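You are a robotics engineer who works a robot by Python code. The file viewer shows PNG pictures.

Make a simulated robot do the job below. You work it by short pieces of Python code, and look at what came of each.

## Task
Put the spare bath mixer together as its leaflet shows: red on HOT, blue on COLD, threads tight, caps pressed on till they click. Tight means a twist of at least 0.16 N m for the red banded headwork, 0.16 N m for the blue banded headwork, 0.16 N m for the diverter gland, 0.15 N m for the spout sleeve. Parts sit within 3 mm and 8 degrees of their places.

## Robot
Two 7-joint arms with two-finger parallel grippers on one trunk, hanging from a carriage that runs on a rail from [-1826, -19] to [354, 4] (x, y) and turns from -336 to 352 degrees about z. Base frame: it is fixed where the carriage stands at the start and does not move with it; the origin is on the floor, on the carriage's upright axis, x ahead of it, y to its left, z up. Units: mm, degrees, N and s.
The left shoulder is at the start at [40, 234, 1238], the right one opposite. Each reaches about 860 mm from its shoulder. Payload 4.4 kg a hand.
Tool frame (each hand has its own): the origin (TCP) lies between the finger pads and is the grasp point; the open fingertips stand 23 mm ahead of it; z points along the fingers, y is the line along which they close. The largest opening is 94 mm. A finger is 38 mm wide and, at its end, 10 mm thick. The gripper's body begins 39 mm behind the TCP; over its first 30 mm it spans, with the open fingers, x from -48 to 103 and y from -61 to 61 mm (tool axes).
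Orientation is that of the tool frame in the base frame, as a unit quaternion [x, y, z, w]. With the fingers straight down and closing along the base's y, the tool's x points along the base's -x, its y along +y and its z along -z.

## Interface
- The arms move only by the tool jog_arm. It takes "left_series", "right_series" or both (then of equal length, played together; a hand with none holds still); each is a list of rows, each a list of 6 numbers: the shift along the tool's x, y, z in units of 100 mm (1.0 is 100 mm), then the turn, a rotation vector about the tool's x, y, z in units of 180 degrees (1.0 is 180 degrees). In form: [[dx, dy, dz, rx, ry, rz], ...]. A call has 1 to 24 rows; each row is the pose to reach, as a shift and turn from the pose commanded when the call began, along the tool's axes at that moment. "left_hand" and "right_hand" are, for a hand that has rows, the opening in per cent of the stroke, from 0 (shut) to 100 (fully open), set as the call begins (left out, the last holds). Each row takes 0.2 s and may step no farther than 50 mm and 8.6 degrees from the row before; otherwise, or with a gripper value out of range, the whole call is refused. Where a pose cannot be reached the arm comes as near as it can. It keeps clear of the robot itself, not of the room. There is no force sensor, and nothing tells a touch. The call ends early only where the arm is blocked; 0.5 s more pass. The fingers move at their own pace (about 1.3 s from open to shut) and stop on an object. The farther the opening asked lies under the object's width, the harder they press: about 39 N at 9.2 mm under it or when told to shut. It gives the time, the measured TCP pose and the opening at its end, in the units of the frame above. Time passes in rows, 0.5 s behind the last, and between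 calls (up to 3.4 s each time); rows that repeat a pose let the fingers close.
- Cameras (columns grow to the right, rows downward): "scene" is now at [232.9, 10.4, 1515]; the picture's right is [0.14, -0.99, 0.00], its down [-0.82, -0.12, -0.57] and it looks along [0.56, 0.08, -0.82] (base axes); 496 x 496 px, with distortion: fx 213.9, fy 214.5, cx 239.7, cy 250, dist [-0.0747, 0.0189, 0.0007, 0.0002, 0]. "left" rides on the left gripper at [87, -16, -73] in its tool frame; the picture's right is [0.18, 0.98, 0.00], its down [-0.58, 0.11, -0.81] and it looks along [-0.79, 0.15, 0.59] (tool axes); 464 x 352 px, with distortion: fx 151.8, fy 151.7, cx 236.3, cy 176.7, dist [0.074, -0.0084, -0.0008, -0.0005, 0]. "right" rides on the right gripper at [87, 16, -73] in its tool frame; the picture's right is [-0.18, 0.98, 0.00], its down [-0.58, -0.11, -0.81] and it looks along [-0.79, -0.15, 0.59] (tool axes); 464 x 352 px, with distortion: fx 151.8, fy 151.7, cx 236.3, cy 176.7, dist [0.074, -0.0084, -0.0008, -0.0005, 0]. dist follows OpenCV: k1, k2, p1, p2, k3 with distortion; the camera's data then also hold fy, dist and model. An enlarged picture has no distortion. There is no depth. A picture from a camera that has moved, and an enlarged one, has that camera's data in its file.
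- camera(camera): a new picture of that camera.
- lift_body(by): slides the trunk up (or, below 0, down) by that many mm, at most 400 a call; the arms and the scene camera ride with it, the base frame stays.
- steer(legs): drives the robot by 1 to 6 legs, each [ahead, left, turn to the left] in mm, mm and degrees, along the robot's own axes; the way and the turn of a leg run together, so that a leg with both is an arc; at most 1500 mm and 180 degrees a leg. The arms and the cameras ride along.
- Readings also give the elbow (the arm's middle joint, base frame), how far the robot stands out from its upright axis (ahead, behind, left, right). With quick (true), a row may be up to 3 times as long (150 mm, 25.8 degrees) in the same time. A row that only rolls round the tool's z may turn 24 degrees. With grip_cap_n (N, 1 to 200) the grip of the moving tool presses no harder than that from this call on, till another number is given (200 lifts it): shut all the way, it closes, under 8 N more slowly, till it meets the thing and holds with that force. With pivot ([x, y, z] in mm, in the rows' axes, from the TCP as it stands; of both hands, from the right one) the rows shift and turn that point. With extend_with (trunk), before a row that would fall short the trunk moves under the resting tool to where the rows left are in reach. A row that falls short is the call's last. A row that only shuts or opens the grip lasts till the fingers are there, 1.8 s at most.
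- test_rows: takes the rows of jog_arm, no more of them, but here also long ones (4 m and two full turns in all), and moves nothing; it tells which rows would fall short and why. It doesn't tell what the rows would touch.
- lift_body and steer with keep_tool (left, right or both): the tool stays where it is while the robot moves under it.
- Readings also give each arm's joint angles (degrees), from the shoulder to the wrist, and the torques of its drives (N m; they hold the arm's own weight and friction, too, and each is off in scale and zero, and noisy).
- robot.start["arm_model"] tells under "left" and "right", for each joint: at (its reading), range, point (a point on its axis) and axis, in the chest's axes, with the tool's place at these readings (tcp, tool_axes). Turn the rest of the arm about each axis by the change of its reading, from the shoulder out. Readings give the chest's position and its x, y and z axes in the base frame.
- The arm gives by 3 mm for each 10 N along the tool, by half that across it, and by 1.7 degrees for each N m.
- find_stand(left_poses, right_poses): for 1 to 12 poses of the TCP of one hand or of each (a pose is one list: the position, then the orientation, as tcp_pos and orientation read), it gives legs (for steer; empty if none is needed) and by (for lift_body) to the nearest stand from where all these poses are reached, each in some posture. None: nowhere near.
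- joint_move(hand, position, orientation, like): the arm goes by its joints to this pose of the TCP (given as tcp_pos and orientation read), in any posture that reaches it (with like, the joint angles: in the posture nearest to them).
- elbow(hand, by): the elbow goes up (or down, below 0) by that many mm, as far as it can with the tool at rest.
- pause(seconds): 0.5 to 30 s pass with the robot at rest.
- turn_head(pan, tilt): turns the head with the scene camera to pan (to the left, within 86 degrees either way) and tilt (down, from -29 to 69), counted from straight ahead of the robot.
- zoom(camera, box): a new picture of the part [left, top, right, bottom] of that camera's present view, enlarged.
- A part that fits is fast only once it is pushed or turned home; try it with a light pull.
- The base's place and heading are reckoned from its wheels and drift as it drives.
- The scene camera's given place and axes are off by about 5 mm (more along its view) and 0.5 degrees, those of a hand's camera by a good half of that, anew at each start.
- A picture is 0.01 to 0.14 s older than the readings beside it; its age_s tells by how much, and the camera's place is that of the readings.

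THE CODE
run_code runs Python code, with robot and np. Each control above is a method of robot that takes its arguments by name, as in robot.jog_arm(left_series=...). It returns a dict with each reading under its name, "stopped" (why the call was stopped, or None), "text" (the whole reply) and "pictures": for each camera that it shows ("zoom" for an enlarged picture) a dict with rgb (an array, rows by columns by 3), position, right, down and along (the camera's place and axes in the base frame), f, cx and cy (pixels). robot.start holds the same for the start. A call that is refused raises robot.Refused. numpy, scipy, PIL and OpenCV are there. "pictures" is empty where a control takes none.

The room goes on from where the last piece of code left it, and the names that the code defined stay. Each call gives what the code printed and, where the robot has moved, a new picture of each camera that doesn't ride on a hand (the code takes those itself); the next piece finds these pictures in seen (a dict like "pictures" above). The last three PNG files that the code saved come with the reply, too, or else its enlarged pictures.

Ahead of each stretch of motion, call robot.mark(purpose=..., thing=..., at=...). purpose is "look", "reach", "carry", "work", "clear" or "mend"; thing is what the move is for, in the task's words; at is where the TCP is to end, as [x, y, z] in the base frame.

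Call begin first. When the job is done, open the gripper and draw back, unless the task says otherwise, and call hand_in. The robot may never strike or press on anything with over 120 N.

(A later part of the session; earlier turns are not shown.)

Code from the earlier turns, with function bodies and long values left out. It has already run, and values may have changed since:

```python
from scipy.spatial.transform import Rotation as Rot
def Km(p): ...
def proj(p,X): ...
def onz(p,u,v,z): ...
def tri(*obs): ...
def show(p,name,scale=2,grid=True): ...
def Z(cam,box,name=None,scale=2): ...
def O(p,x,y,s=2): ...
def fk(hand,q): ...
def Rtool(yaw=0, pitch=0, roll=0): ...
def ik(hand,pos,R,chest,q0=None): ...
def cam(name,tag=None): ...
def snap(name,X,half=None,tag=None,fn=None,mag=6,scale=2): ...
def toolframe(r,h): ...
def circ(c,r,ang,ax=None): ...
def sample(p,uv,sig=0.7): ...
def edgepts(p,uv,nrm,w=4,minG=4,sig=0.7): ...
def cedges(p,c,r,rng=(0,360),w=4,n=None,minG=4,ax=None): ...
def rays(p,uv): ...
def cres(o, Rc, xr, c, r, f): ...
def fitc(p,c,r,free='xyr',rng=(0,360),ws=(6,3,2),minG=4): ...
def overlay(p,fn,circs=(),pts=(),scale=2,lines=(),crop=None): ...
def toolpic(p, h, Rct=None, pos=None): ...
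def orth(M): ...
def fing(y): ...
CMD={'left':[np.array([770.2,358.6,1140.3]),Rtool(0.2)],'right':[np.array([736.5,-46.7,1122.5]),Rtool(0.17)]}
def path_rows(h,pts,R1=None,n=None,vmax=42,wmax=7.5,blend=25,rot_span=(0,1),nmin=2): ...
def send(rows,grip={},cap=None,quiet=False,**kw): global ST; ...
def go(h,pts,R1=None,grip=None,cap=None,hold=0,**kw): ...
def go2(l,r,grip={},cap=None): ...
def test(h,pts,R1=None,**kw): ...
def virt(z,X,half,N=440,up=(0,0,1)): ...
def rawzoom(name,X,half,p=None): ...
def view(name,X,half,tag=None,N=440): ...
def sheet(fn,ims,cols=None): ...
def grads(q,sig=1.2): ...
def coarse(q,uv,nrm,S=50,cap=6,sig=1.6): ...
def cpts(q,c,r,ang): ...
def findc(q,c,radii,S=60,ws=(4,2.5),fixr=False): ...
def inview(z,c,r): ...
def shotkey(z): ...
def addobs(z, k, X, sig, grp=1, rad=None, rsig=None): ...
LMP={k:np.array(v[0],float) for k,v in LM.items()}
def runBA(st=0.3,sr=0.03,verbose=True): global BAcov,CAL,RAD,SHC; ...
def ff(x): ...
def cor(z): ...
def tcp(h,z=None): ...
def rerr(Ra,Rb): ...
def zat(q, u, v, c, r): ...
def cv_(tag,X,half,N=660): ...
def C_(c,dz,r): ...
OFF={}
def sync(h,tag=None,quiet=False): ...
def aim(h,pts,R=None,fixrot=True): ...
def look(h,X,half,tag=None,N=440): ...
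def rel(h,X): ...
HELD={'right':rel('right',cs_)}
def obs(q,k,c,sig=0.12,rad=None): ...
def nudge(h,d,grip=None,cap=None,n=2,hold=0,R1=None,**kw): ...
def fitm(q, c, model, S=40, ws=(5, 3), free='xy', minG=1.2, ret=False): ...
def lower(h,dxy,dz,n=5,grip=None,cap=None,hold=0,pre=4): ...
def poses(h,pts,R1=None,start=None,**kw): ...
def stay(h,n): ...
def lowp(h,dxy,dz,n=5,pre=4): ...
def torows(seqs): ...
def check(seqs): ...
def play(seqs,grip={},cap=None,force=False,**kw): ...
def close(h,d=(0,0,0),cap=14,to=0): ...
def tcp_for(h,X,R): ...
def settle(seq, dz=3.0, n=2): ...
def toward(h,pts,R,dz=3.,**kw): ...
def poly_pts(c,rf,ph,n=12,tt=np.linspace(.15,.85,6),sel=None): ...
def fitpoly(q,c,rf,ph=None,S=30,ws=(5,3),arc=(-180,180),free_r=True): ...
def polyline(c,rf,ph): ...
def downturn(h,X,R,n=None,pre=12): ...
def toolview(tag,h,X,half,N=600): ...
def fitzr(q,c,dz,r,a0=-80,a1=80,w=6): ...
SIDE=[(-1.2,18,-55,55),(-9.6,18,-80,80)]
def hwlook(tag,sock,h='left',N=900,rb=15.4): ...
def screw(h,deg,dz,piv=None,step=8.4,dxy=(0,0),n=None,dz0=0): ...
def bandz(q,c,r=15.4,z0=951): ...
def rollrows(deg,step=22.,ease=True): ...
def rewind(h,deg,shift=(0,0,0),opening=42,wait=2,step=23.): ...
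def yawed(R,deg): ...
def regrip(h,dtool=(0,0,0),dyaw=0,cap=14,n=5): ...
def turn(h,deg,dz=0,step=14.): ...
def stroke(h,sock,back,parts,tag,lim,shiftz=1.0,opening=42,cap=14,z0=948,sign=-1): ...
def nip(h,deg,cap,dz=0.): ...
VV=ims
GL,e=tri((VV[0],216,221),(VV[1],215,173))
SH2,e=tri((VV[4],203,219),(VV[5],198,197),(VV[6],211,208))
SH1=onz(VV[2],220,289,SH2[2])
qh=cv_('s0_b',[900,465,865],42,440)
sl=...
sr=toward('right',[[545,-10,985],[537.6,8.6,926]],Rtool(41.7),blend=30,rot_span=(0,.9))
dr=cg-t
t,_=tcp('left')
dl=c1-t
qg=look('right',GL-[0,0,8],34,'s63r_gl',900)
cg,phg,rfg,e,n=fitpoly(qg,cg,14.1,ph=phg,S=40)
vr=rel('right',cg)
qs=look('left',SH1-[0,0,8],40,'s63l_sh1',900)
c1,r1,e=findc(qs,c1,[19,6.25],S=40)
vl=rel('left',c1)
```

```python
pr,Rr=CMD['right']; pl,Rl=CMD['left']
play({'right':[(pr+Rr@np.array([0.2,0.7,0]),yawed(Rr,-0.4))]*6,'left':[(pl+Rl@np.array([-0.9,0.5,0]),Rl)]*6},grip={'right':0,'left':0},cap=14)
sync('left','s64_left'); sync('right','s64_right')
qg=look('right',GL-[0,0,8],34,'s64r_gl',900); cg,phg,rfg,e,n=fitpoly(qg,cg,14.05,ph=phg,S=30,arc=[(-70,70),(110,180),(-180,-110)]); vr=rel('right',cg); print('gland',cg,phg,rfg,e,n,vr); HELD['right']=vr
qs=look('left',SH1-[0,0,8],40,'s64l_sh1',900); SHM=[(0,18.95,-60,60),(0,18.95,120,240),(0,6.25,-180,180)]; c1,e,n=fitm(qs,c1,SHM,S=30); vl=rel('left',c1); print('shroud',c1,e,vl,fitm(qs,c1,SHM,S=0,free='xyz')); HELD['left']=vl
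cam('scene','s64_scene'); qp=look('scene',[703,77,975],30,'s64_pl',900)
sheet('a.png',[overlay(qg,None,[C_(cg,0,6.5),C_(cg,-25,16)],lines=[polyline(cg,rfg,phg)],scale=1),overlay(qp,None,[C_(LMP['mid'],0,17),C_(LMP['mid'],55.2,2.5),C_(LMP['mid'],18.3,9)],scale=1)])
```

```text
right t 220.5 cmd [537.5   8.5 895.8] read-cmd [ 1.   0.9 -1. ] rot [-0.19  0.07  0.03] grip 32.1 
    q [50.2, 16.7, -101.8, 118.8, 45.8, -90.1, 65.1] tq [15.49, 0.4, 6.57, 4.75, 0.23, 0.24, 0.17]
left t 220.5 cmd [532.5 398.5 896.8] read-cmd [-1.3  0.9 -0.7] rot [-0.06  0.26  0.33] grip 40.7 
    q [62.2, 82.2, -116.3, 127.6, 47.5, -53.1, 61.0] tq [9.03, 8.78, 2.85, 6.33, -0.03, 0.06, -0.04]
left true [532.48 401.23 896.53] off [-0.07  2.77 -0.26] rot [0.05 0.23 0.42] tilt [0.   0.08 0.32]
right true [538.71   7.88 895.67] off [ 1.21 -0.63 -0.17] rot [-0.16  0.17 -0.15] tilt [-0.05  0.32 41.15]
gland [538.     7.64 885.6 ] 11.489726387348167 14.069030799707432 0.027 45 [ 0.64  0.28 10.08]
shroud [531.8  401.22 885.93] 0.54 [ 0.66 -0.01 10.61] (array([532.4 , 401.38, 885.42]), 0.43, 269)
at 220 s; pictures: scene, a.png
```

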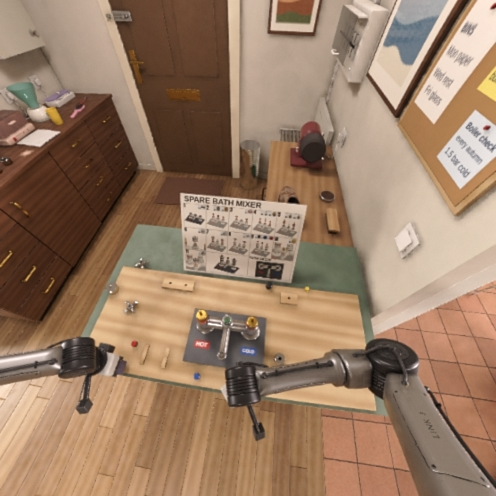

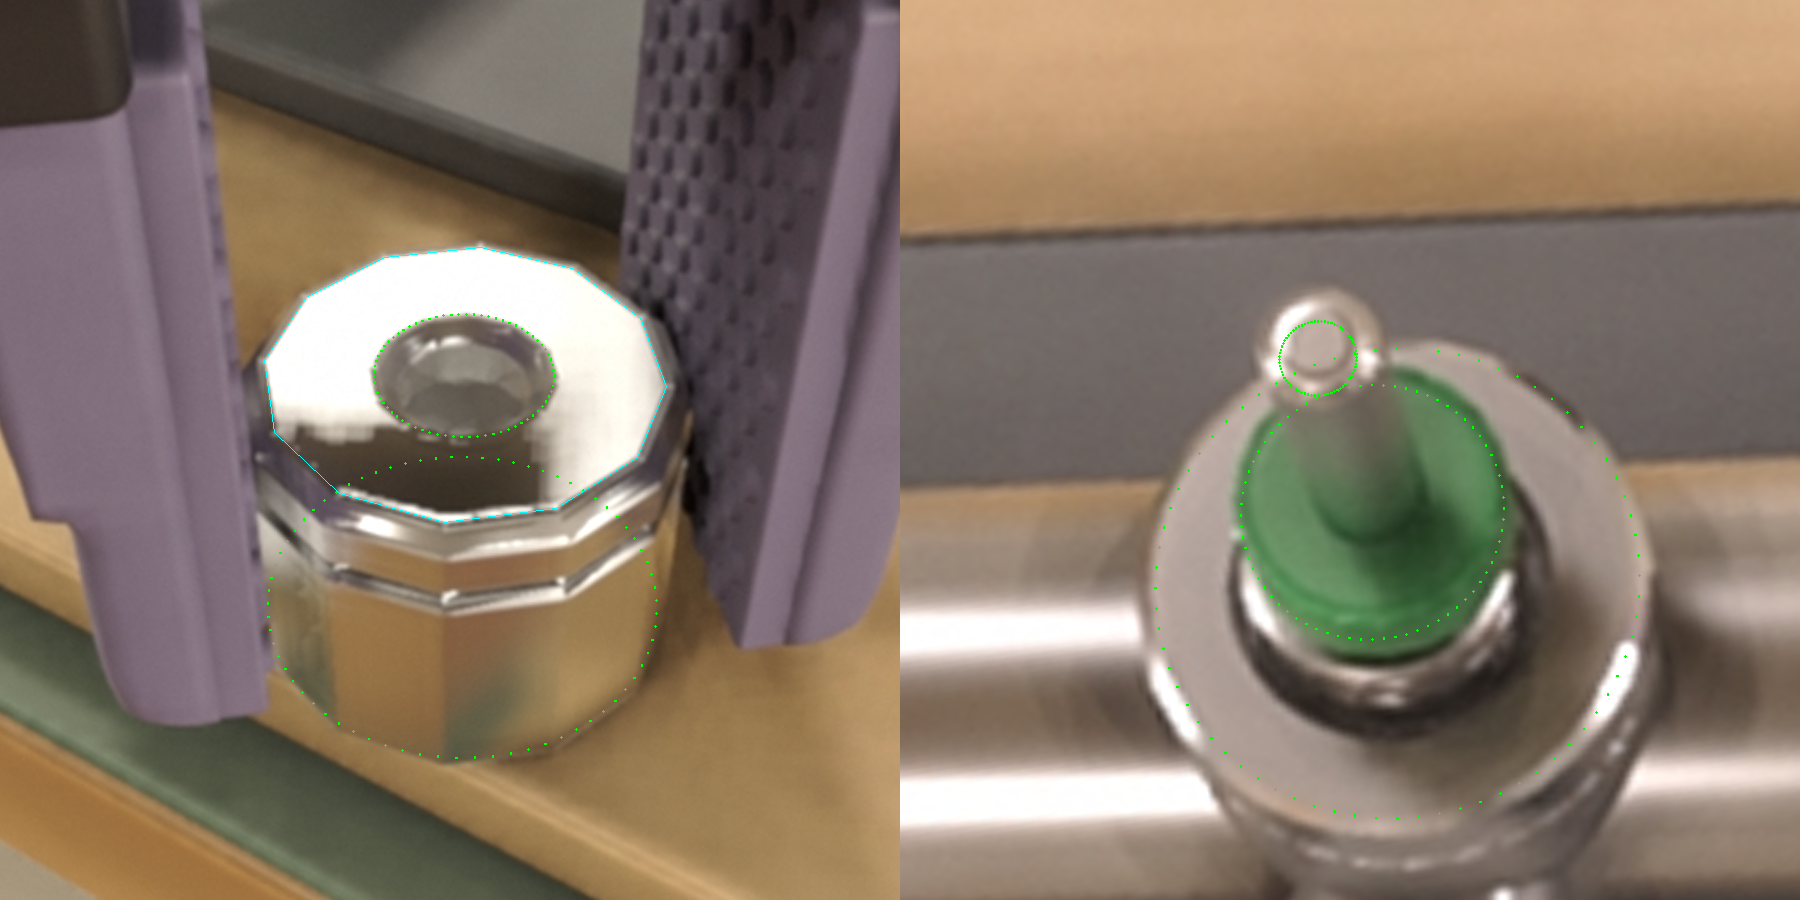

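```python
HELD['left']=np.array([0.3,0,10.9]); HELD['right']=np.array([0.6,0.25,10.1])
OFF['right']=(np.array([0.3,-0.3,-0.3]),Rot.from_rotvec(np.radians([-0.1,0.05,0])).as_matrix())
R=Rtool(105)
robot.mark(purpose='carry',thing='diverter gland to the plunger',at=[703.4,77,1043])
g=tcp_for('right',[703.4,76.9,1007+25.2],R)
sr=toward('right',[[545,10,1045],g+[0,0,16],g],R,blend=[70,13],vmax=42,wmax=8.3,rot_span=(0.1,0.93))
play({'right':sr})
sync('right','s65_right'); t,Rt=tcp('right'); top=t+Rt@HELD['right']
q=look('right',LMP['mid']+[0,0,48],55,'s65r_mid',1000)
MID=[(0,17,-85,85),(-1.2,18,-60,60),(-9.6,18,-60,60)]
c,e,n=fitm(q,LMP['mid'],MID); print('mid',c,e,n,fitm(q,c,MID,S=0,free='xyz'))
cp,e,n=fitm(q,c+[0,0,55.2],[(-36.9,9,-110,110),(-44.2,9,-80,80)],S=20); print('plunger',cp,e,n)
cg,phg,rfg,e,n=fitpoly(q,top,14.05,S=15,arc=[(-70,70),(110,180),(-180,-110)]); print('gl',top,cg,rfg,'need',c[:2]-top[:2],cp[:2]-top[:2])
sheet('a.png',[overlay(q,None,[C_(top,-25,16),C_(c,0,17),C_(c,-9.6,18),C_(cp,-36.9,9),C_(cp,-44.2,9)],lines=[polyline(top,14.05,phg)],scale=1)])
```

```text
right t 223.6 cmd [ 703.2   77.8 1042.6] read-cmd [-1.4  1.4  0.3] rot [-0.03  0.14 -0.14] grip 31.9 
    q [74.4, 7.6, -91.6, 100.7, 74.1, -89.3, -11.3] tq [22.05, 0.17, 9.17, 1.75, 0.18, 0.22, 0.19]
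right true [ 705.16   79.05 1043.05] off [1.97 1.21 0.45] rot [-0.1   0.   -0.11] tilt [ -0.04  -0.03 104.89]
mid [705.84  77.46 941.82] 0.39 161 (array([705.79,  78.04, 940.33]), 0.45, 160)
plunger [707.72  76.08 997.02] 0.82 126
gl [ 705.08   78.41 1032.95] [ 705.23   78.04 1032.95] 14.056384907376923 need [ 0.77 -0.95] [ 2.64 -2.33]
at 224 s; pictures: scene, a.png
```

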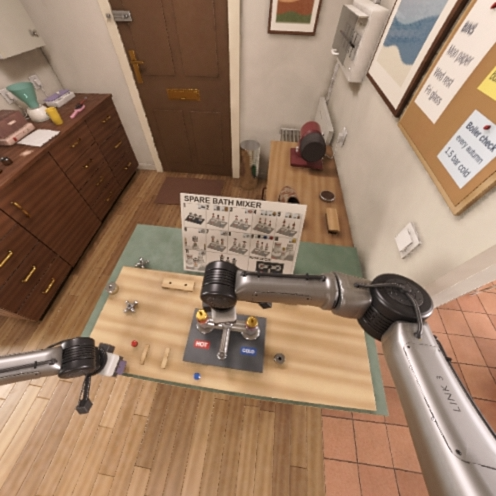

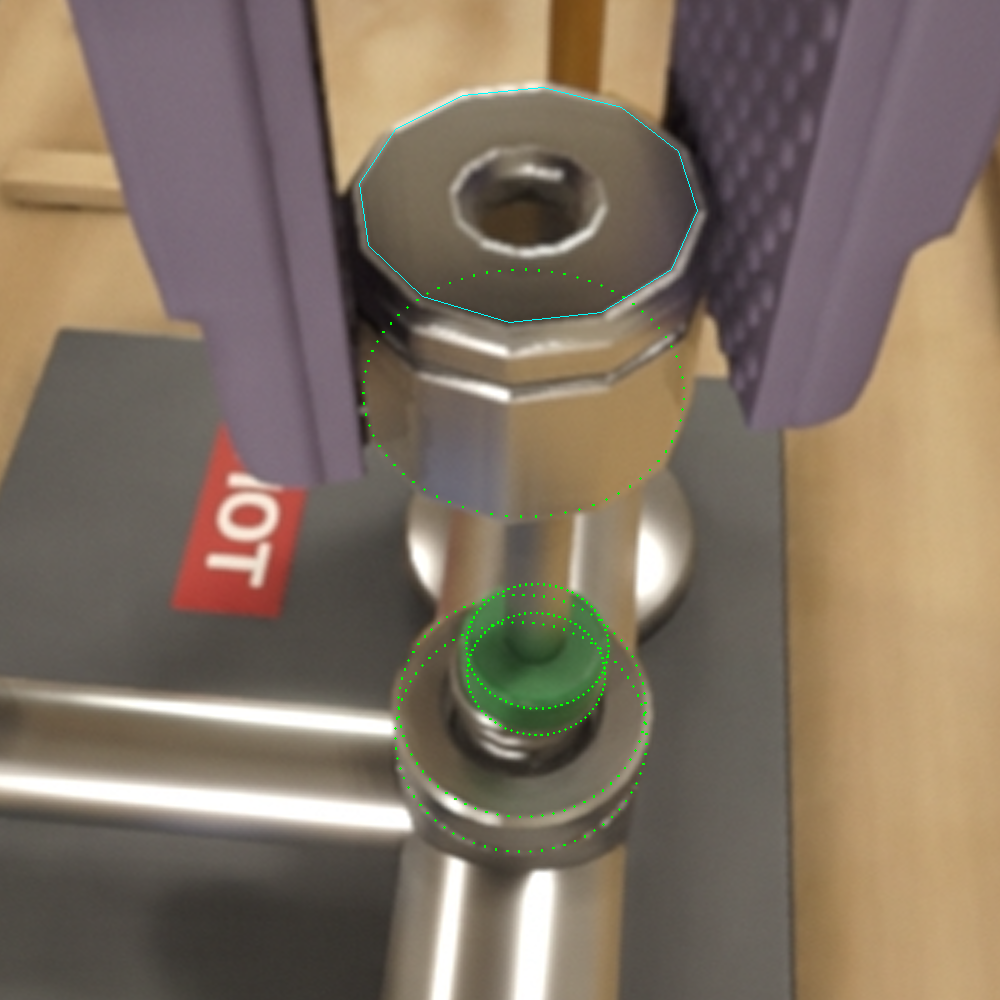

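```python
robot.mark(purpose='carry',thing='diverter gland over the plunger rod',at=[704.3,76.3,1001])
play({'right':lowp('right',[1.8,-1.4],-42,8,pre=7)})
sync('right','s66_right'); t,Rt=tcp('right'); top=t+Rt@HELD['right']
q=look('right',LMP['mid']+[0,0,30],42,'s66r_mid',1000)
c,e,n=fitm(q,LMP['mid'],MID,S=50); print('mid',c,e,n,fitm(q,c,MID,S=0,free='xyz'))
cg,phg,rfg,e,n=fitpoly(q,top,14.05,S=15,arc=[(-70,70),(110,180),(-180,-110)]); print('gl',top,cg,rfg,'need',c[:2]-top[:2])
sheet('a.png',[overlay(q,None,[C_(top,-25,16),C_(c,0,17),C_(c,-9.6,18)],lines=[polyline(top,14.05,phg)],scale=1)])
```

```text
right t 225.4 cmd [ 705.    76.4 1000.6] read-cmd [-0.4  0.4  0.4] rot [-0.03  0.14 -0.05] grip 31.9 
    q [71.0, 7.5, -94.2, 97.7, 70.3, -86.1, -13.1] tq [22.14, -1.03, 9.64, 1.89, 0.24, 0.19, 0.16]
right true [ 707.7    77.84 1001.14] off [2.71 1.4  0.54] rot [-0.04 -0.07 -0.33] tilt [ -0.07  -0.14 104.67]
mid [705.67  78.55 941.82] 0.55 167 (array([705.68,  78.44, 941.98]), 0.5, 173)
gl [707.63  77.21 991.04] [707.86  76.91 991.04] 14.183326679918716 need [-1.95  1.34]
at 225 s; pictures: scene, a.png
```

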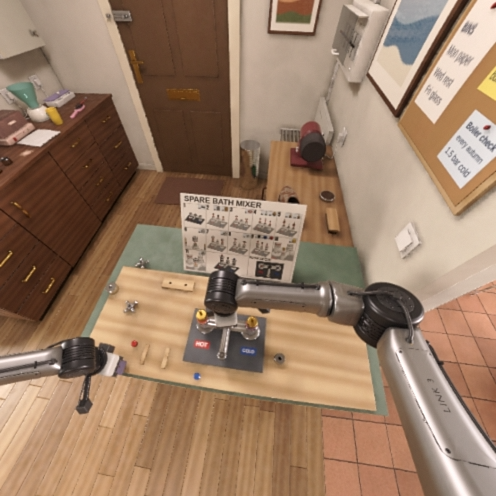

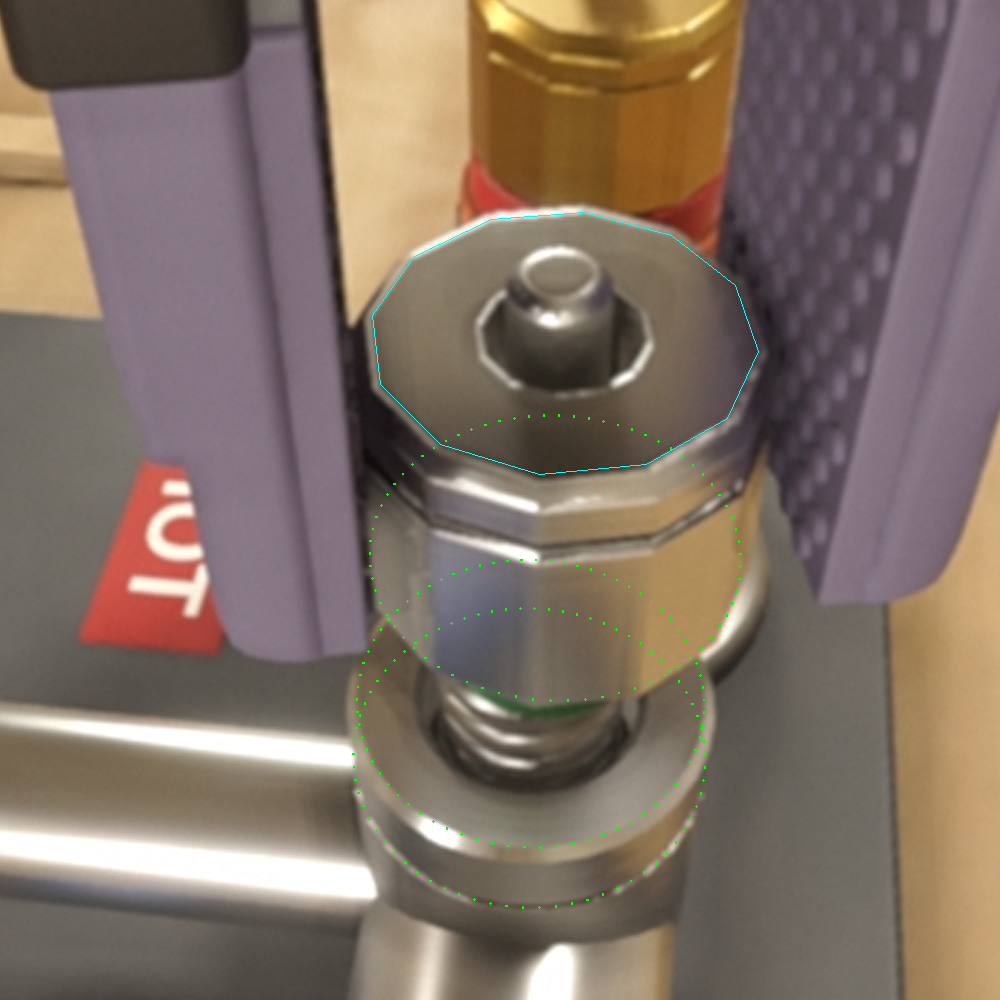

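```python
robot.mark(purpose='carry',thing='diverter gland onto its thread',at=[703,77.3,982])
p,R=CMD['right']
play({'right':poses('right',[p+[-1.1,0.7,-5],p+[-1.9,1.3,-11],p+[-1.9,1.3,-19]],n=6,blend=2)})
def gllook(tag):
    sync('right'); t,Rt=tcp('right'); top=t+Rt@HELD['right']
    q=look('right',LMP['mid']+[0,0,20],36,tag,900)
    c,e,n=fitm(q,LMP['mid'],SIDE,S=55); 
    cg,phg,rfg,e,n=fitpoly(q,top,14.05,S=25,arc=[(-70,70),(110,150),(-150,-110)])
    o=q['position']; k=np.linalg.norm(c[:2]-o[:2])/np.linalg.norm(cg[:2]-o[:2]); zt=o[2]+(cg[2]-o[2])*k
    print('mid',c,'rel',rel('right',c),'top',top,'fit',cg,round(phg,1),round(rfg,2),'top z on axis',round(zt,2))
    return q,c,overlay(q,None,[C_(c,-1.2,18),C_(c,-9.6,18)],lines=[polyline(cg,rfg,phg)],scale=1)
q,c,im=gllook('s67r_mid'); sheet('a.png',[im])
```

```text
right t 226.8 cmd [703.1  77.7 981.6] read-cmd [0.6 1.4 1.2] rot [-0.1   0.05 -0.05] grip 31.9 
    q [69.5, 7.2, -95.2, 96.7, 68.7, -84.8, -13.4] tq [19.62, -0.55, 7.43, 1.17, 0.27, 0.22, 0.12]
right true [703.8   79.43 982.16] off [0.72 1.68 0.56] rot [ 0.03  0.04 -0.23] tilt [  0.08  -0.13 104.77]
mid [703.83  78.02 941.82] rel [ 1.46  0.36 40.33] top [703.72  78.81 972.05] fit [703.96  77.56 972.05] 13.6 13.98 top z on axis 971.62
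at 227 s; pictures: scene, a.png
```

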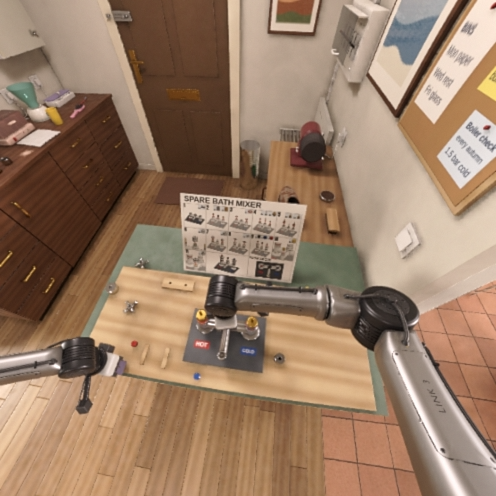

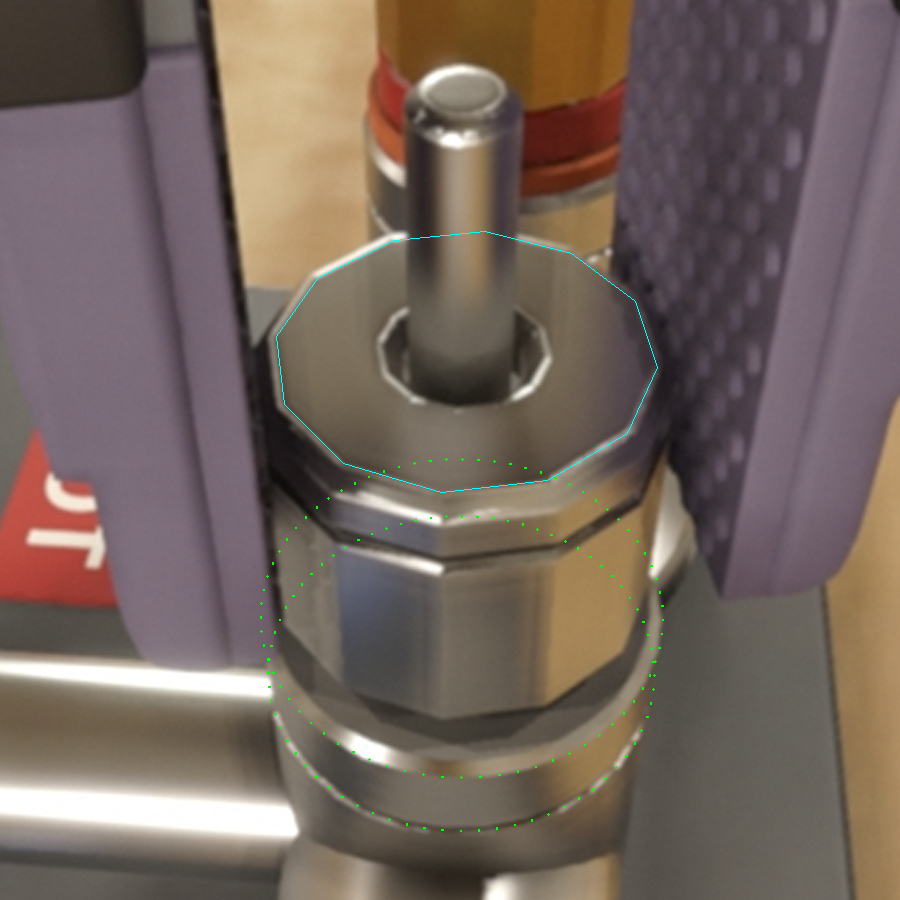

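```python
THING='diverter gland'
robot.mark(purpose='work',thing=THING,at=[703,77.3,981])
play({'right':screw('right',170,-0.7,piv=[0.9,0.2])})
q,c,im=gllook('s68r_mid'); sheet('a.png',[im])
```

```text
right t 231.5 cmd [703.3  75.9 980.9] read-cmd [0.8 1.7 2.7] rot [-0.09  0.09  0.16] grip 31.8 
    q [48.7, 4.9, -71.4, 96.5, 49.2, -105.2, 144.0] tq [17.42, -2.75, 6.28, 2.82, 0.18, 0.34, 0.25]
right true [701.02  76.94 982.31] off [-2.31  1.02  1.41] rot [-0.08  0.03  0.16] tilt [ -0.2   -0.05 -64.84]
mid [700.55  77.63 941.82] rel [ 0.92 -0.04 40.49] top [700.98  77.56 972.21] fit [700.89  78.63 972.21] 25.6 14.29 top z on axis 971.41
at 231 s; pictures: scene, a.png
```

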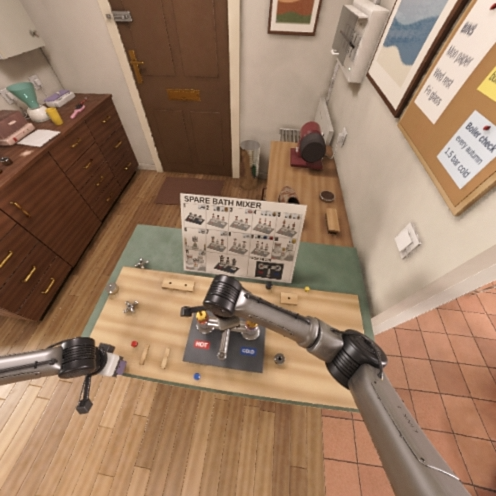

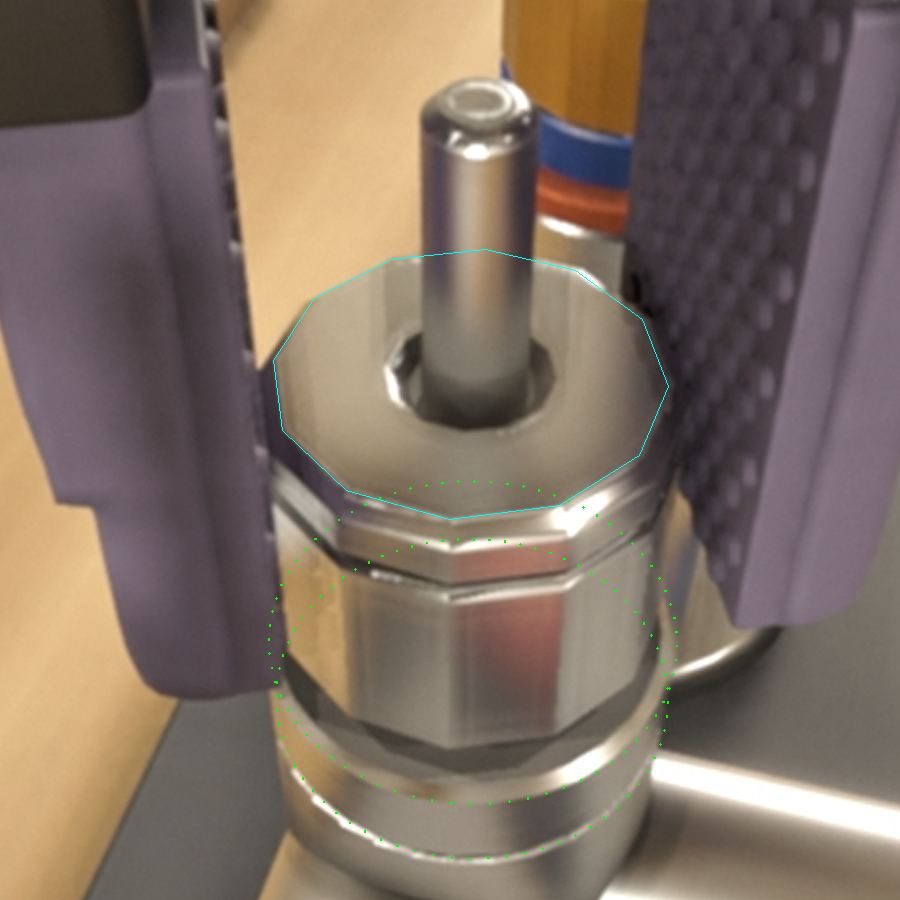

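```python
def gstroke(back,parts,tag,lim=0.47,shiftz=1.0,cap=14,h='right',lookf=None,opening=43,press=0.8):
    lookf=lookf or gllook
    robot.mark(purpose='work',thing=THING,at=[float(x) for x in CMD[h][0].round(1)])
    rewind(h,back,(0,0,shiftz),opening=opening)
    q,c,im0=lookf(tag+'a'); v=rel(h,c); assert abs(v[0])<4 and abs(v[1])<3
    regrip(h,(0.7*v[0],0.8*v[1],0),0,cap=cap)
    tot=0
    for k,dg in enumerate(parts):
        tq=turn(h,dg,dz=-press if k==0 else 0,step=18); tot+=dg
        if tq>lim: break
    q,c,im1=lookf(tag+'b'); print('turned',tot); sheet('a.png',[im0,im1]); return tot
for dg in (330,300): print(dg,robot.test_rows(right_series=rollrows(-dg,23))['text'])
tot=gstroke(330,[330],'s69r',shiftz=-0.5)
```

```text
330 every row is in reach
300 every row is in reach
right t 236.0 cmd [703.3  75.9 981.4] read-cmd [-0.5  1.9  0.2] rot [-0.14 -0.1   0.22] grip 42.3 
    q [81.3, 4.4, -109.5, 96.1, 78.6, -71.5, -169.9] tq [22.26, 0.76, 9.14, 0.52, 0.25, 0.07, 0.24]
right true [701.57  79.82 980.13] off [-1.76  3.9  -1.27] rot [-0.19 -0.2   0.1 ] tilt [ -0.09  -0.37 -94.9 ]
mid [701.36  80.07 941.82] rel [ 0.42 -0.35 38.31] top [701.9   80.35 970.03] fit [701.08  79.01 970.03] 24.7 14.21 top z on axis 971.01
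right t 238.1 cmd [703.1  76.2 981.4] read-cmd [0.1 0.7 0.9] rot [-0.14 -0.1   0.22] grip 31.5 
    q [81.3, 4.4, -109.5, 96.2, 78.6, -71.5, -169.9] tq [22.16, 0.41, 8.62, 0.17, 0.17, 0.2, 0.19]
turn 330 j7 144.6 tq [19.87, -1.91, 7.64, 3.91, 0.09, -0.38, 0.22] grip 31.5 dev [ 0.1  1.2 -1. ] lag 0.07
right true [701.33  79.8  979.14] off [-1.74  3.56 -1.46] rot [ 0.03  0.07 -0.06] tilt [ -0.13   0.04 -65.06]
mid [701.35  80.63 941.82] rel [ 0.77  0.45 37.32] top [701.29  80.44 969.04] fit [702.65  79.28 969.04] 25.0 14.06 top z on axis 970.53
turned 330
at 243 s; pictures: scene, a.png
```

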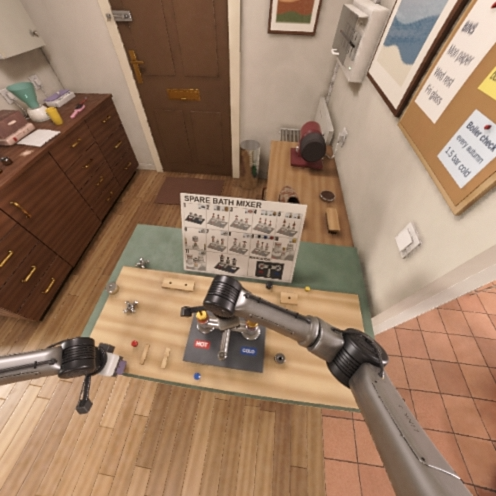

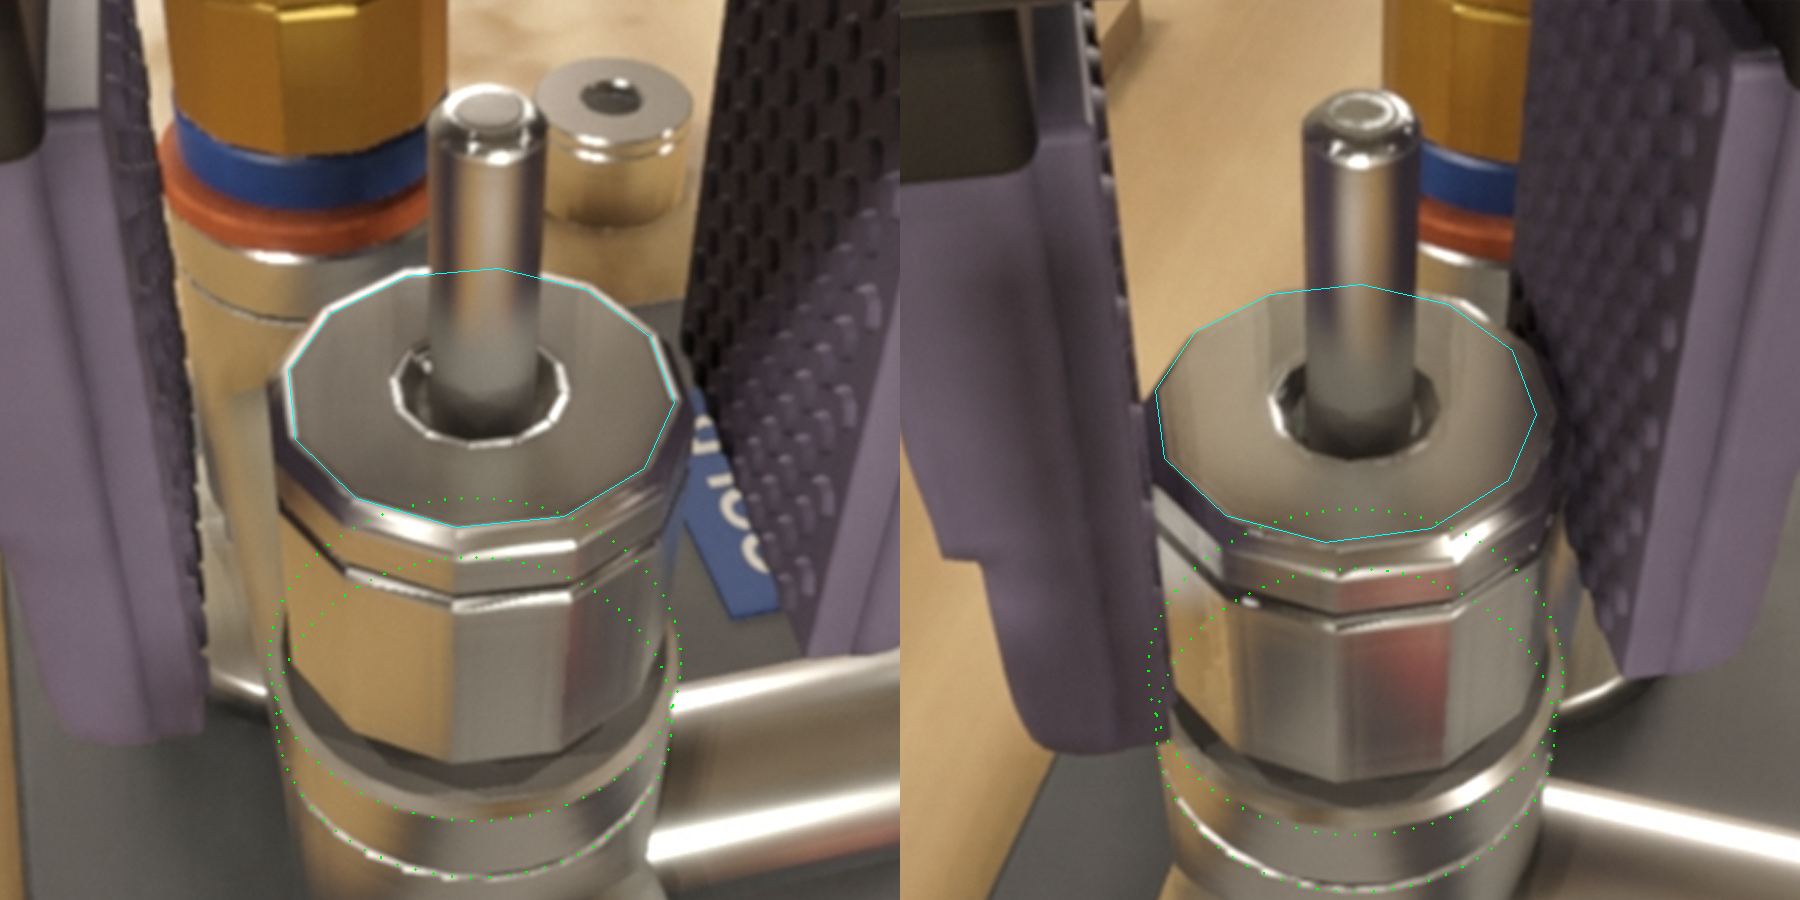

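```python
def botz(q,c,rf=15.7,z0=945.5,ph=None):
    # height of a twelve-sided part's lower edge, on the socket's axis
    o=q['position']; a0=np.degrees(np.arctan2(o[1]-c[1],o[0]-c[0])); res=[]
    for z in np.arange(z0-4,z0+4,.1):
        sel=[k for k in range(12) if abs((ph+30*k-a0+180)%360-180)<=50]
        P,T,K=poly_pts([c[0],c[1],z],rf,ph,sel=sel); up=sample(q,proj(q,P+[0,0,.35]),1.0).mean(1); dn=sample(q,proj(q,P-[0,0,.35]),1.0).mean(1)
        res.append((np.median(up-dn),z))
    return round(max(res)[1],2)
for tg,ph in (('s67r_mid',13.6),('s68r_mid',24),('s69ra',24.7),('s69rb',24)):
    qq=cv_(tg,LMP['mid']+[0,0,10],30,900); cc,e,n=fitm(qq,LMP['mid'],SIDE,S=70); print(tg,cc,e,botz(qq,cc,ph=ph))
p,R=CMD['right']; play({'right':[(p+[0,0,2],R),(p+[0,0,3.5],R)]})
q,c,im=gllook('s70r_mid'); print(botz(q,c,ph=24)); sheet('a.png',[im])
```

```text
s67r_mid [703.83  78.03 941.82] 0.69 946.4
s68r_mid [700.84  77.74 941.82] 0.61 945.7
s69ra [701.33  80.08 941.82] 0.64 945.7
s69rb [701.56  80.81 941.82] 0.65 945.1
right t 243.2 cmd [703.1  76.2 984.1] read-cmd [ 0.1  1.2 -4.4] rot [-0.09  0.09 -0.35] grip 31.5 
    q [49.2, 5.1, -72.1, 96.4, 49.7, -104.6, 144.9] tq [23.02, -2.75, 9.82, 6.76, 0.45, -0.71, 0.25]
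right true [701.6   78.16 978.97] off [-1.47  1.92 -5.13] rot [ 0.08  0.02 -0.38] tilt [ -0.05   0.04 -65.38]
mid [701.71  78.64 941.82] rel [ 0.39  0.34 37.15] top [701.57  78.81 968.87] fit [702.4   77.65 968.87] 24.9 14.42 top z on axis 969.91
944.3
at 243 s; pictures: scene, a.png
```

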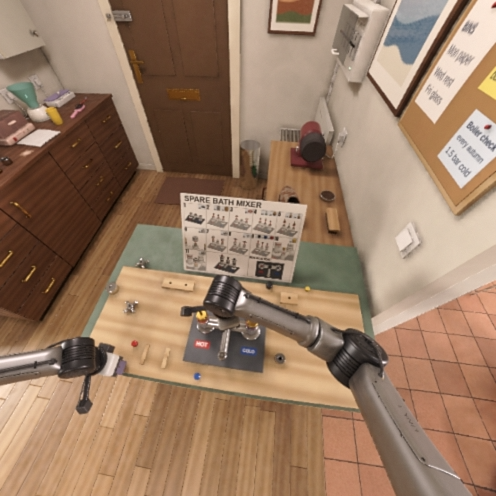

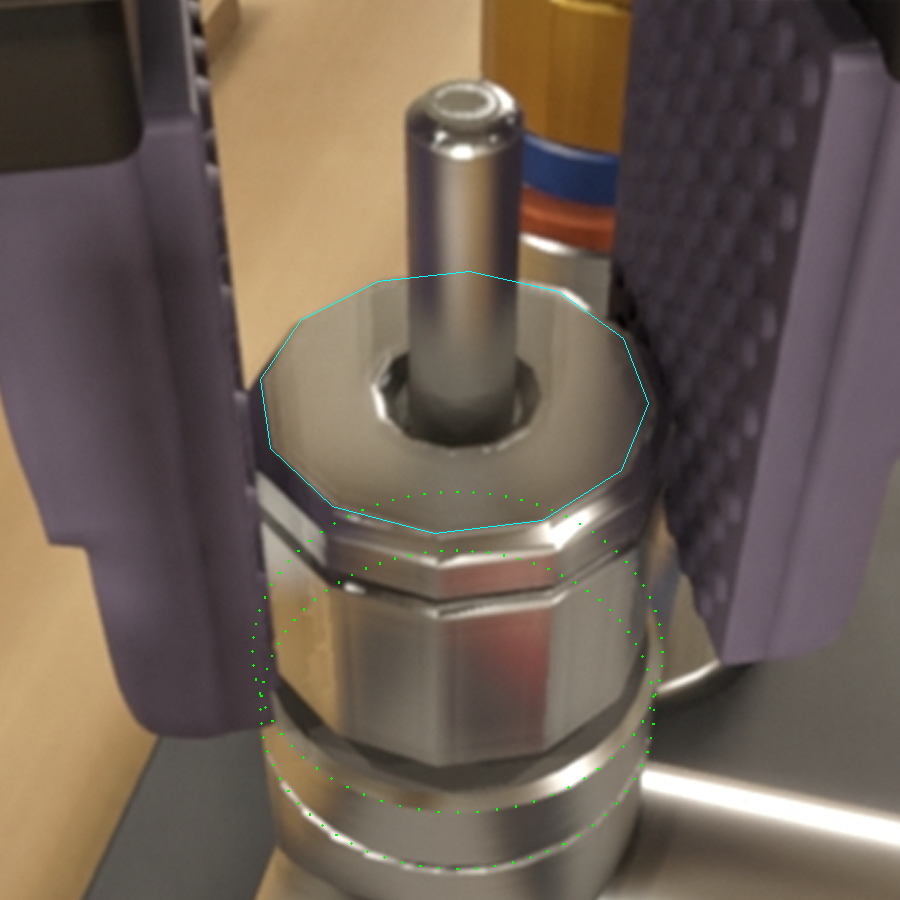

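```python
tot=gstroke(330,[330],'s71r',shiftz=4.6,press=1.0)
qq=cv_('s71rb',LMP['mid']+[0,0,10],30,900); cc,e,n=fitm(qq,LMP['mid'],SIDE,S=70); print(botz(qq,cc,ph=24,z0=944))
```

```text
right t 247.3 cmd [703.1  76.2 979.5] read-cmd [0.3 0.7 0. ] rot [-0.14 -0.1   0.22] grip 42.9 
    q [81.6, 4.4, -109.9, 96.3, 78.7, -71.0, -169.8] tq [22.85, 0.61, 9.27, 0.17, 0.25, 0.15, 0.23]
right true [701.51  79.39 978.57] off [-1.56  3.16 -0.93] rot [ 0.01 -0.08  0.1 ] tilt [ -0.03  -0.11 -94.9 ]
mid [701.94  80.79 941.82] rel [ 1.49  0.28 36.75] top [701.82  79.95 968.47] fit [701.46  78.76 968.47] 24.7 14.32 top z on axis 970.36
right t 248.4 cmd [703.4  77.3 979.5] read-cmd [-0.7 -0.5  0.3] rot [-0.14 -0.1   0.22] grip 31.6 
    q [81.5, 4.3, -109.9, 96.2, 78.8, -71.0, -169.8] tq [22.36, 0.3, 8.91, 0.02, 0.19, 0.16, 0.19]
turn 330 j7 144.9 tq [22.21, -3.46, 9.06, 6.28, 0.51, -0.05, 0.16] grip 31.7 dev [-1.3  0.4 -1.4] lag -0.09
right true [700.27  78.7  977.4 ] off [-3.11  1.45 -1.1 ] rot [-0.05 -0.04 -0.06] tilt [ -0.13  -0.1  -65.06]
mid [700.45  79.13 941.82] rel [ 0.4   0.38 35.58] top [700.25  79.32 967.29] fit [701.56  77.26 967.29] 27.0 14.39 top z on axis 969.16
turned 330
943.5
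at 254 s; pictures: scene, a.png
```

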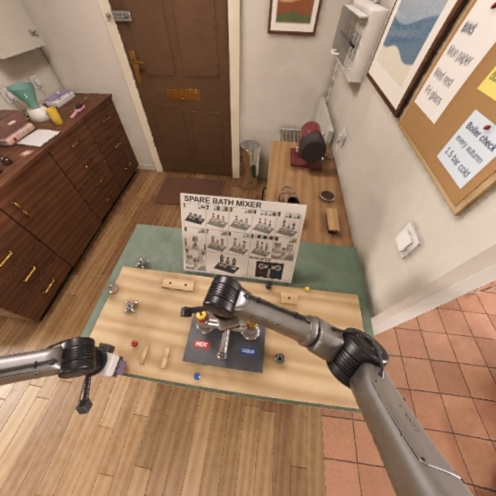

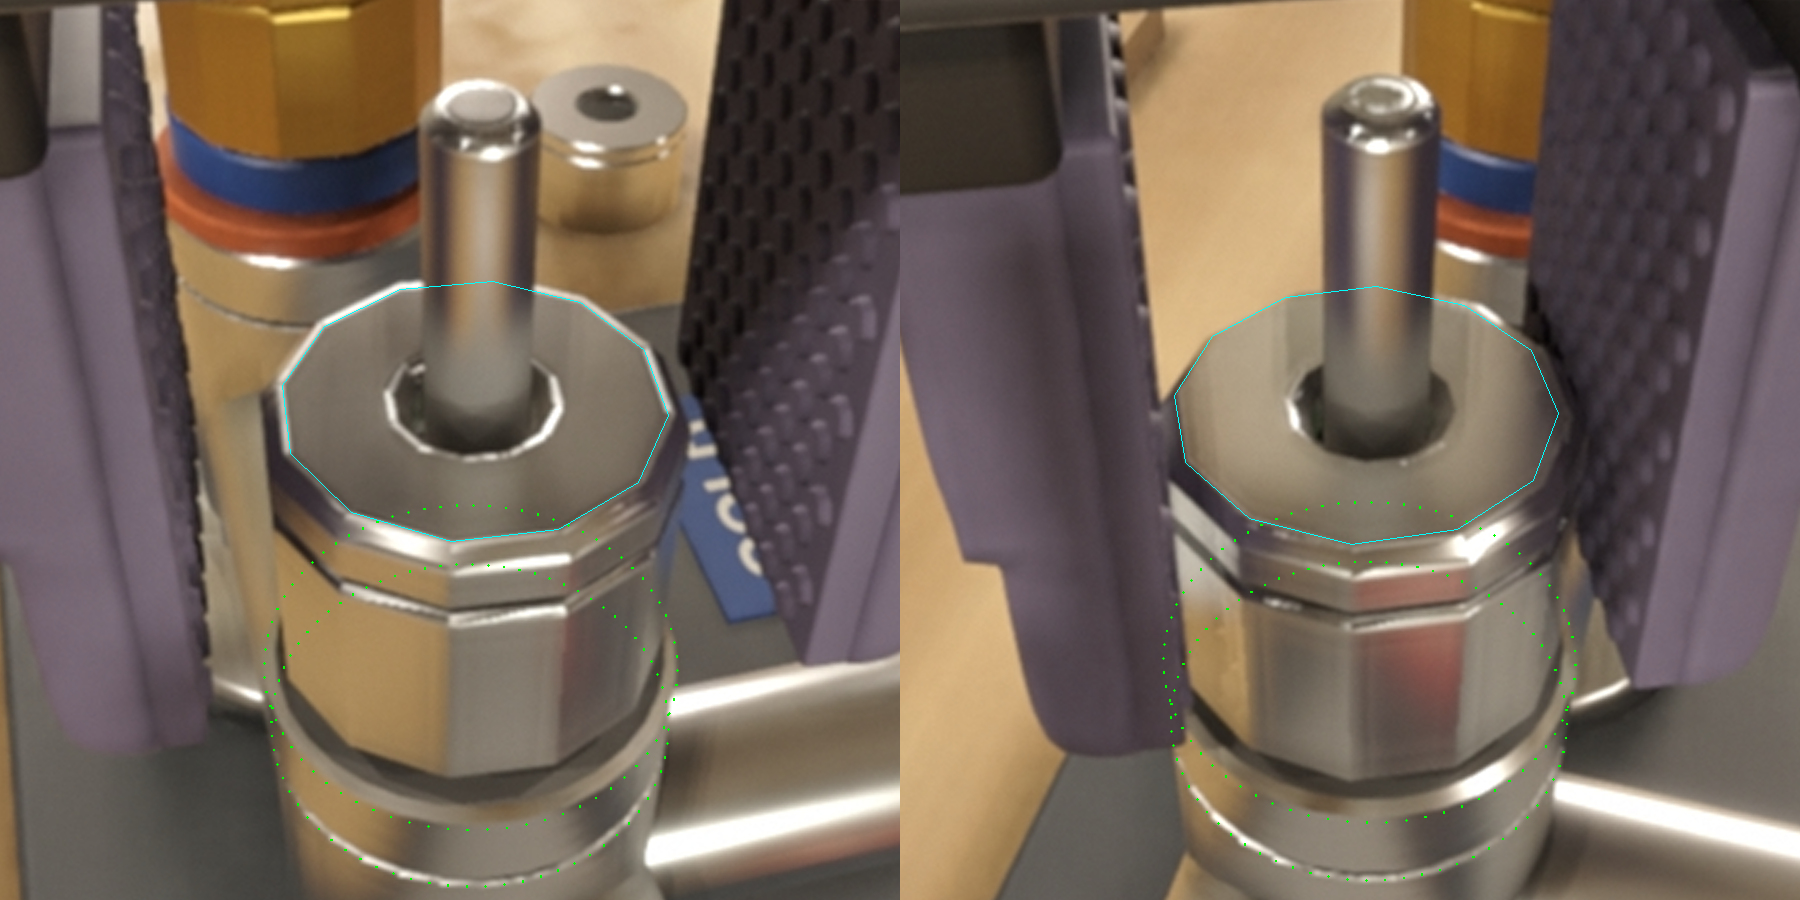

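```python
tot=gstroke(330,[165,85,80],'s72r',shiftz=0.8,press=1.0,lim=0.38,cap=16)
qq=cv_('s72rb',LMP['mid']+[0,0,10],30,900); cc,e,n=fitm(qq,LMP['mid'],SIDE,S=70); print(botz(qq,cc,ph=24,z0=944))
```

```text
right t 258.6 cmd [703.4  77.3 977.7] read-cmd [0.3 0.9 0.5] rot [0.03 0.05 0.22] grip 42.5 
    q [81.7, 4.2, -110.1, 96.2, 78.9, -70.6, -169.6] tq [22.23, 0.01, 8.58, 0.06, 0.13, 0.25, 0.19]
right true [699.54  81.21 976.94] off [-3.84  3.96 -0.76] rot [ 0.03 -0.11  0.09] tilt [  0.01  -0.13 -94.91]
mid [700.16  80.73 941.82] rel [-0.39  0.61 35.12] top [699.85  81.77 966.84] fit [699.9   78.42 966.84] 25.2 14.41 top z on axis 968.87
right t 260.6 cmd [703.8  76.9 977.7] read-cmd [ 0.5  0.7 -1.5] rot [0.03 0.05 0.22] grip 31.7 
    q [81.7, 4.3, -110.1, 96.1, 79.0, -70.6, -169.8] tq [22.63, 1.04, 9.05, 0.33, 0.12, 0.19, 0.16]
turn 165 j7 -8.6 tq [21.6, -1.25, 9.79, 2.19, 0.09, 0.46, 0.21] grip 31.7 dev [-1.4  0.4  0.3] lag -0.18
turn 85 j7 71.9 tq [21.62, -1.38, 9.35, 3.54, 0.17, 0.07, 0.49] grip 32.6 dev [-1.9  0.4  0.3] lag 0.4
right true [702.23  76.79 976.01] off [-1.61 -0.15 -0.68] rot [-0.01  0.19  0.49] tilt [-0.09  0.23 15.49]
mid [702.28  77.08 941.82] rel [-0.27  0.3  34.19] top [701.54  76.85 965.92] fit [704.67  77.26 965.92] 19.8 14.4 top z on axis 968.06
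turned 250
942.0
at 265 s; pictures: scene, a.png
```

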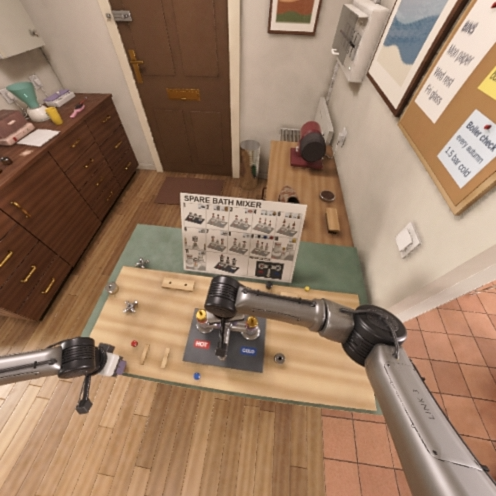

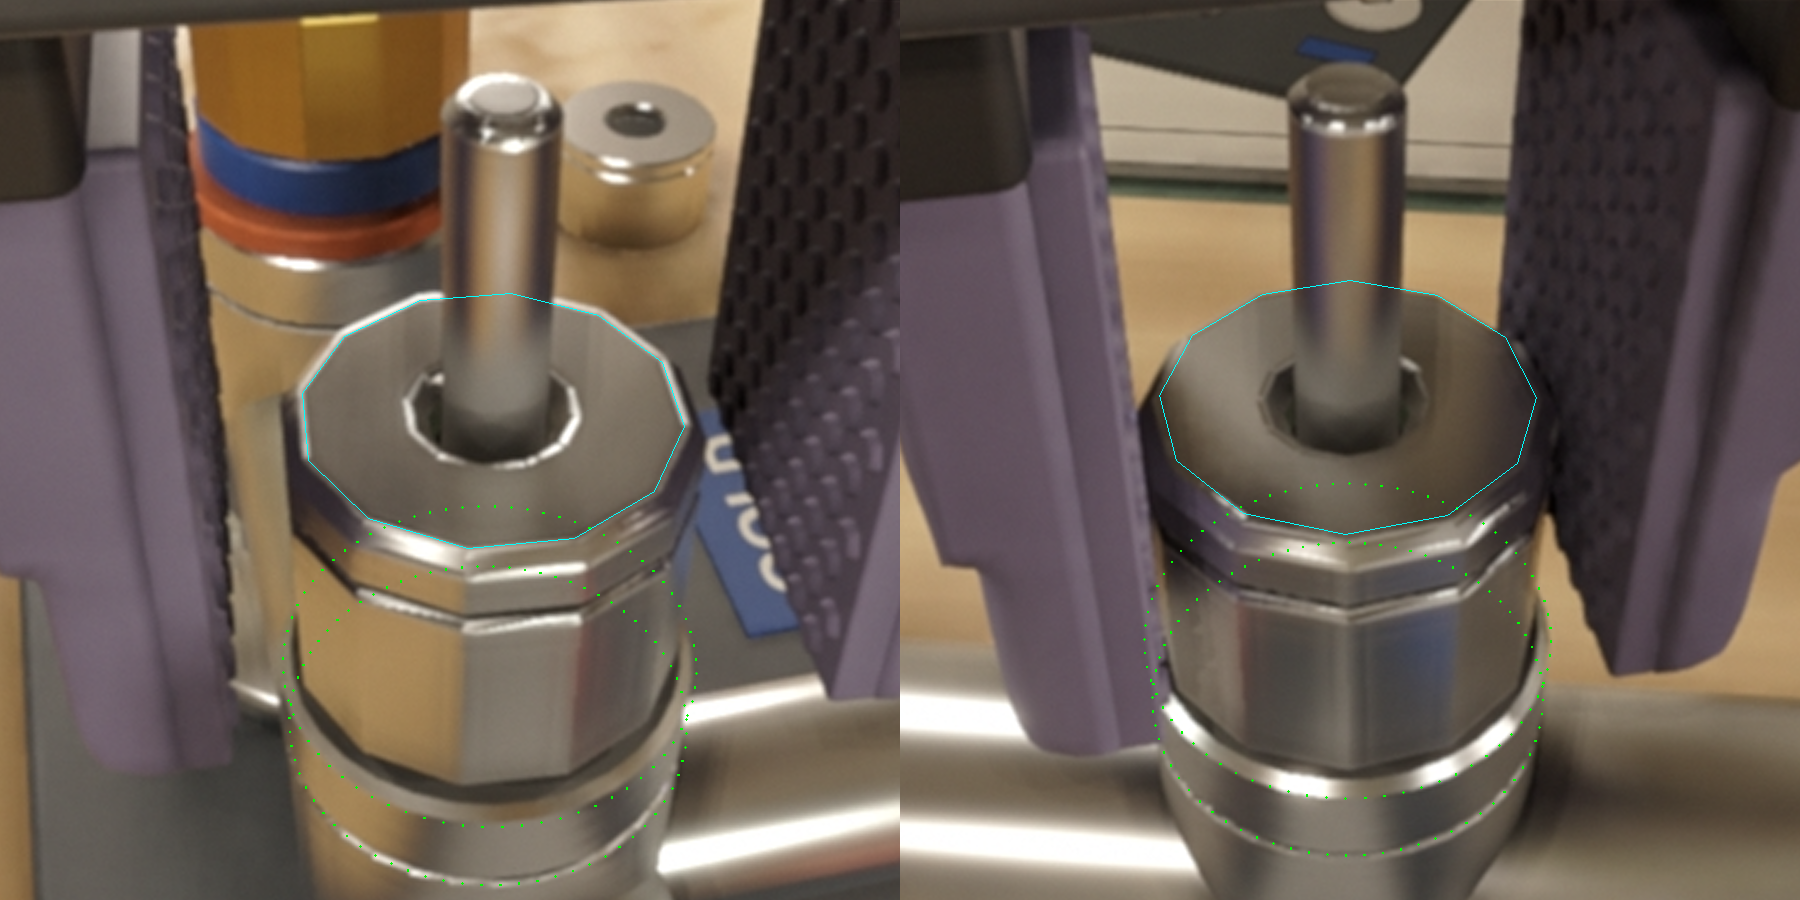

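```python
robot.mark(purpose='work',thing='diverter gland (tighten)',at=[702.3,76.9,976])
nip('right',5,21)
q,c,im=gllook('s73r_mid'); sheet('a.png',[im])
```

```text
right t 266.1 cmd [703.8  76.9 976.7] read-cmd [-1.2  0.6  0.3] rot [-0.03  0.19  0.55] grip 32.7 
    q [60.1, 7.2, -85.2, 96.0, 60.8, -93.6, 76.2] tq [20.71, -1.29, 8.68, 2.41, 0.07, -0.04, 0.42]
right true [704.09  76.39 975.08] off [ 0.25 -0.55 -1.61] rot [0.06 0.21 0.51] tilt [-0.02  0.25 10.51]
mid [702.99  76.42 941.82] rel [ 0.93  0.23 33.27] top [703.41  76.52 964.99] fit [705.89  76.47 964.99] 18.1 14.42 top z on axis 967.6
at 266 s; pictures: scene, a.png
```

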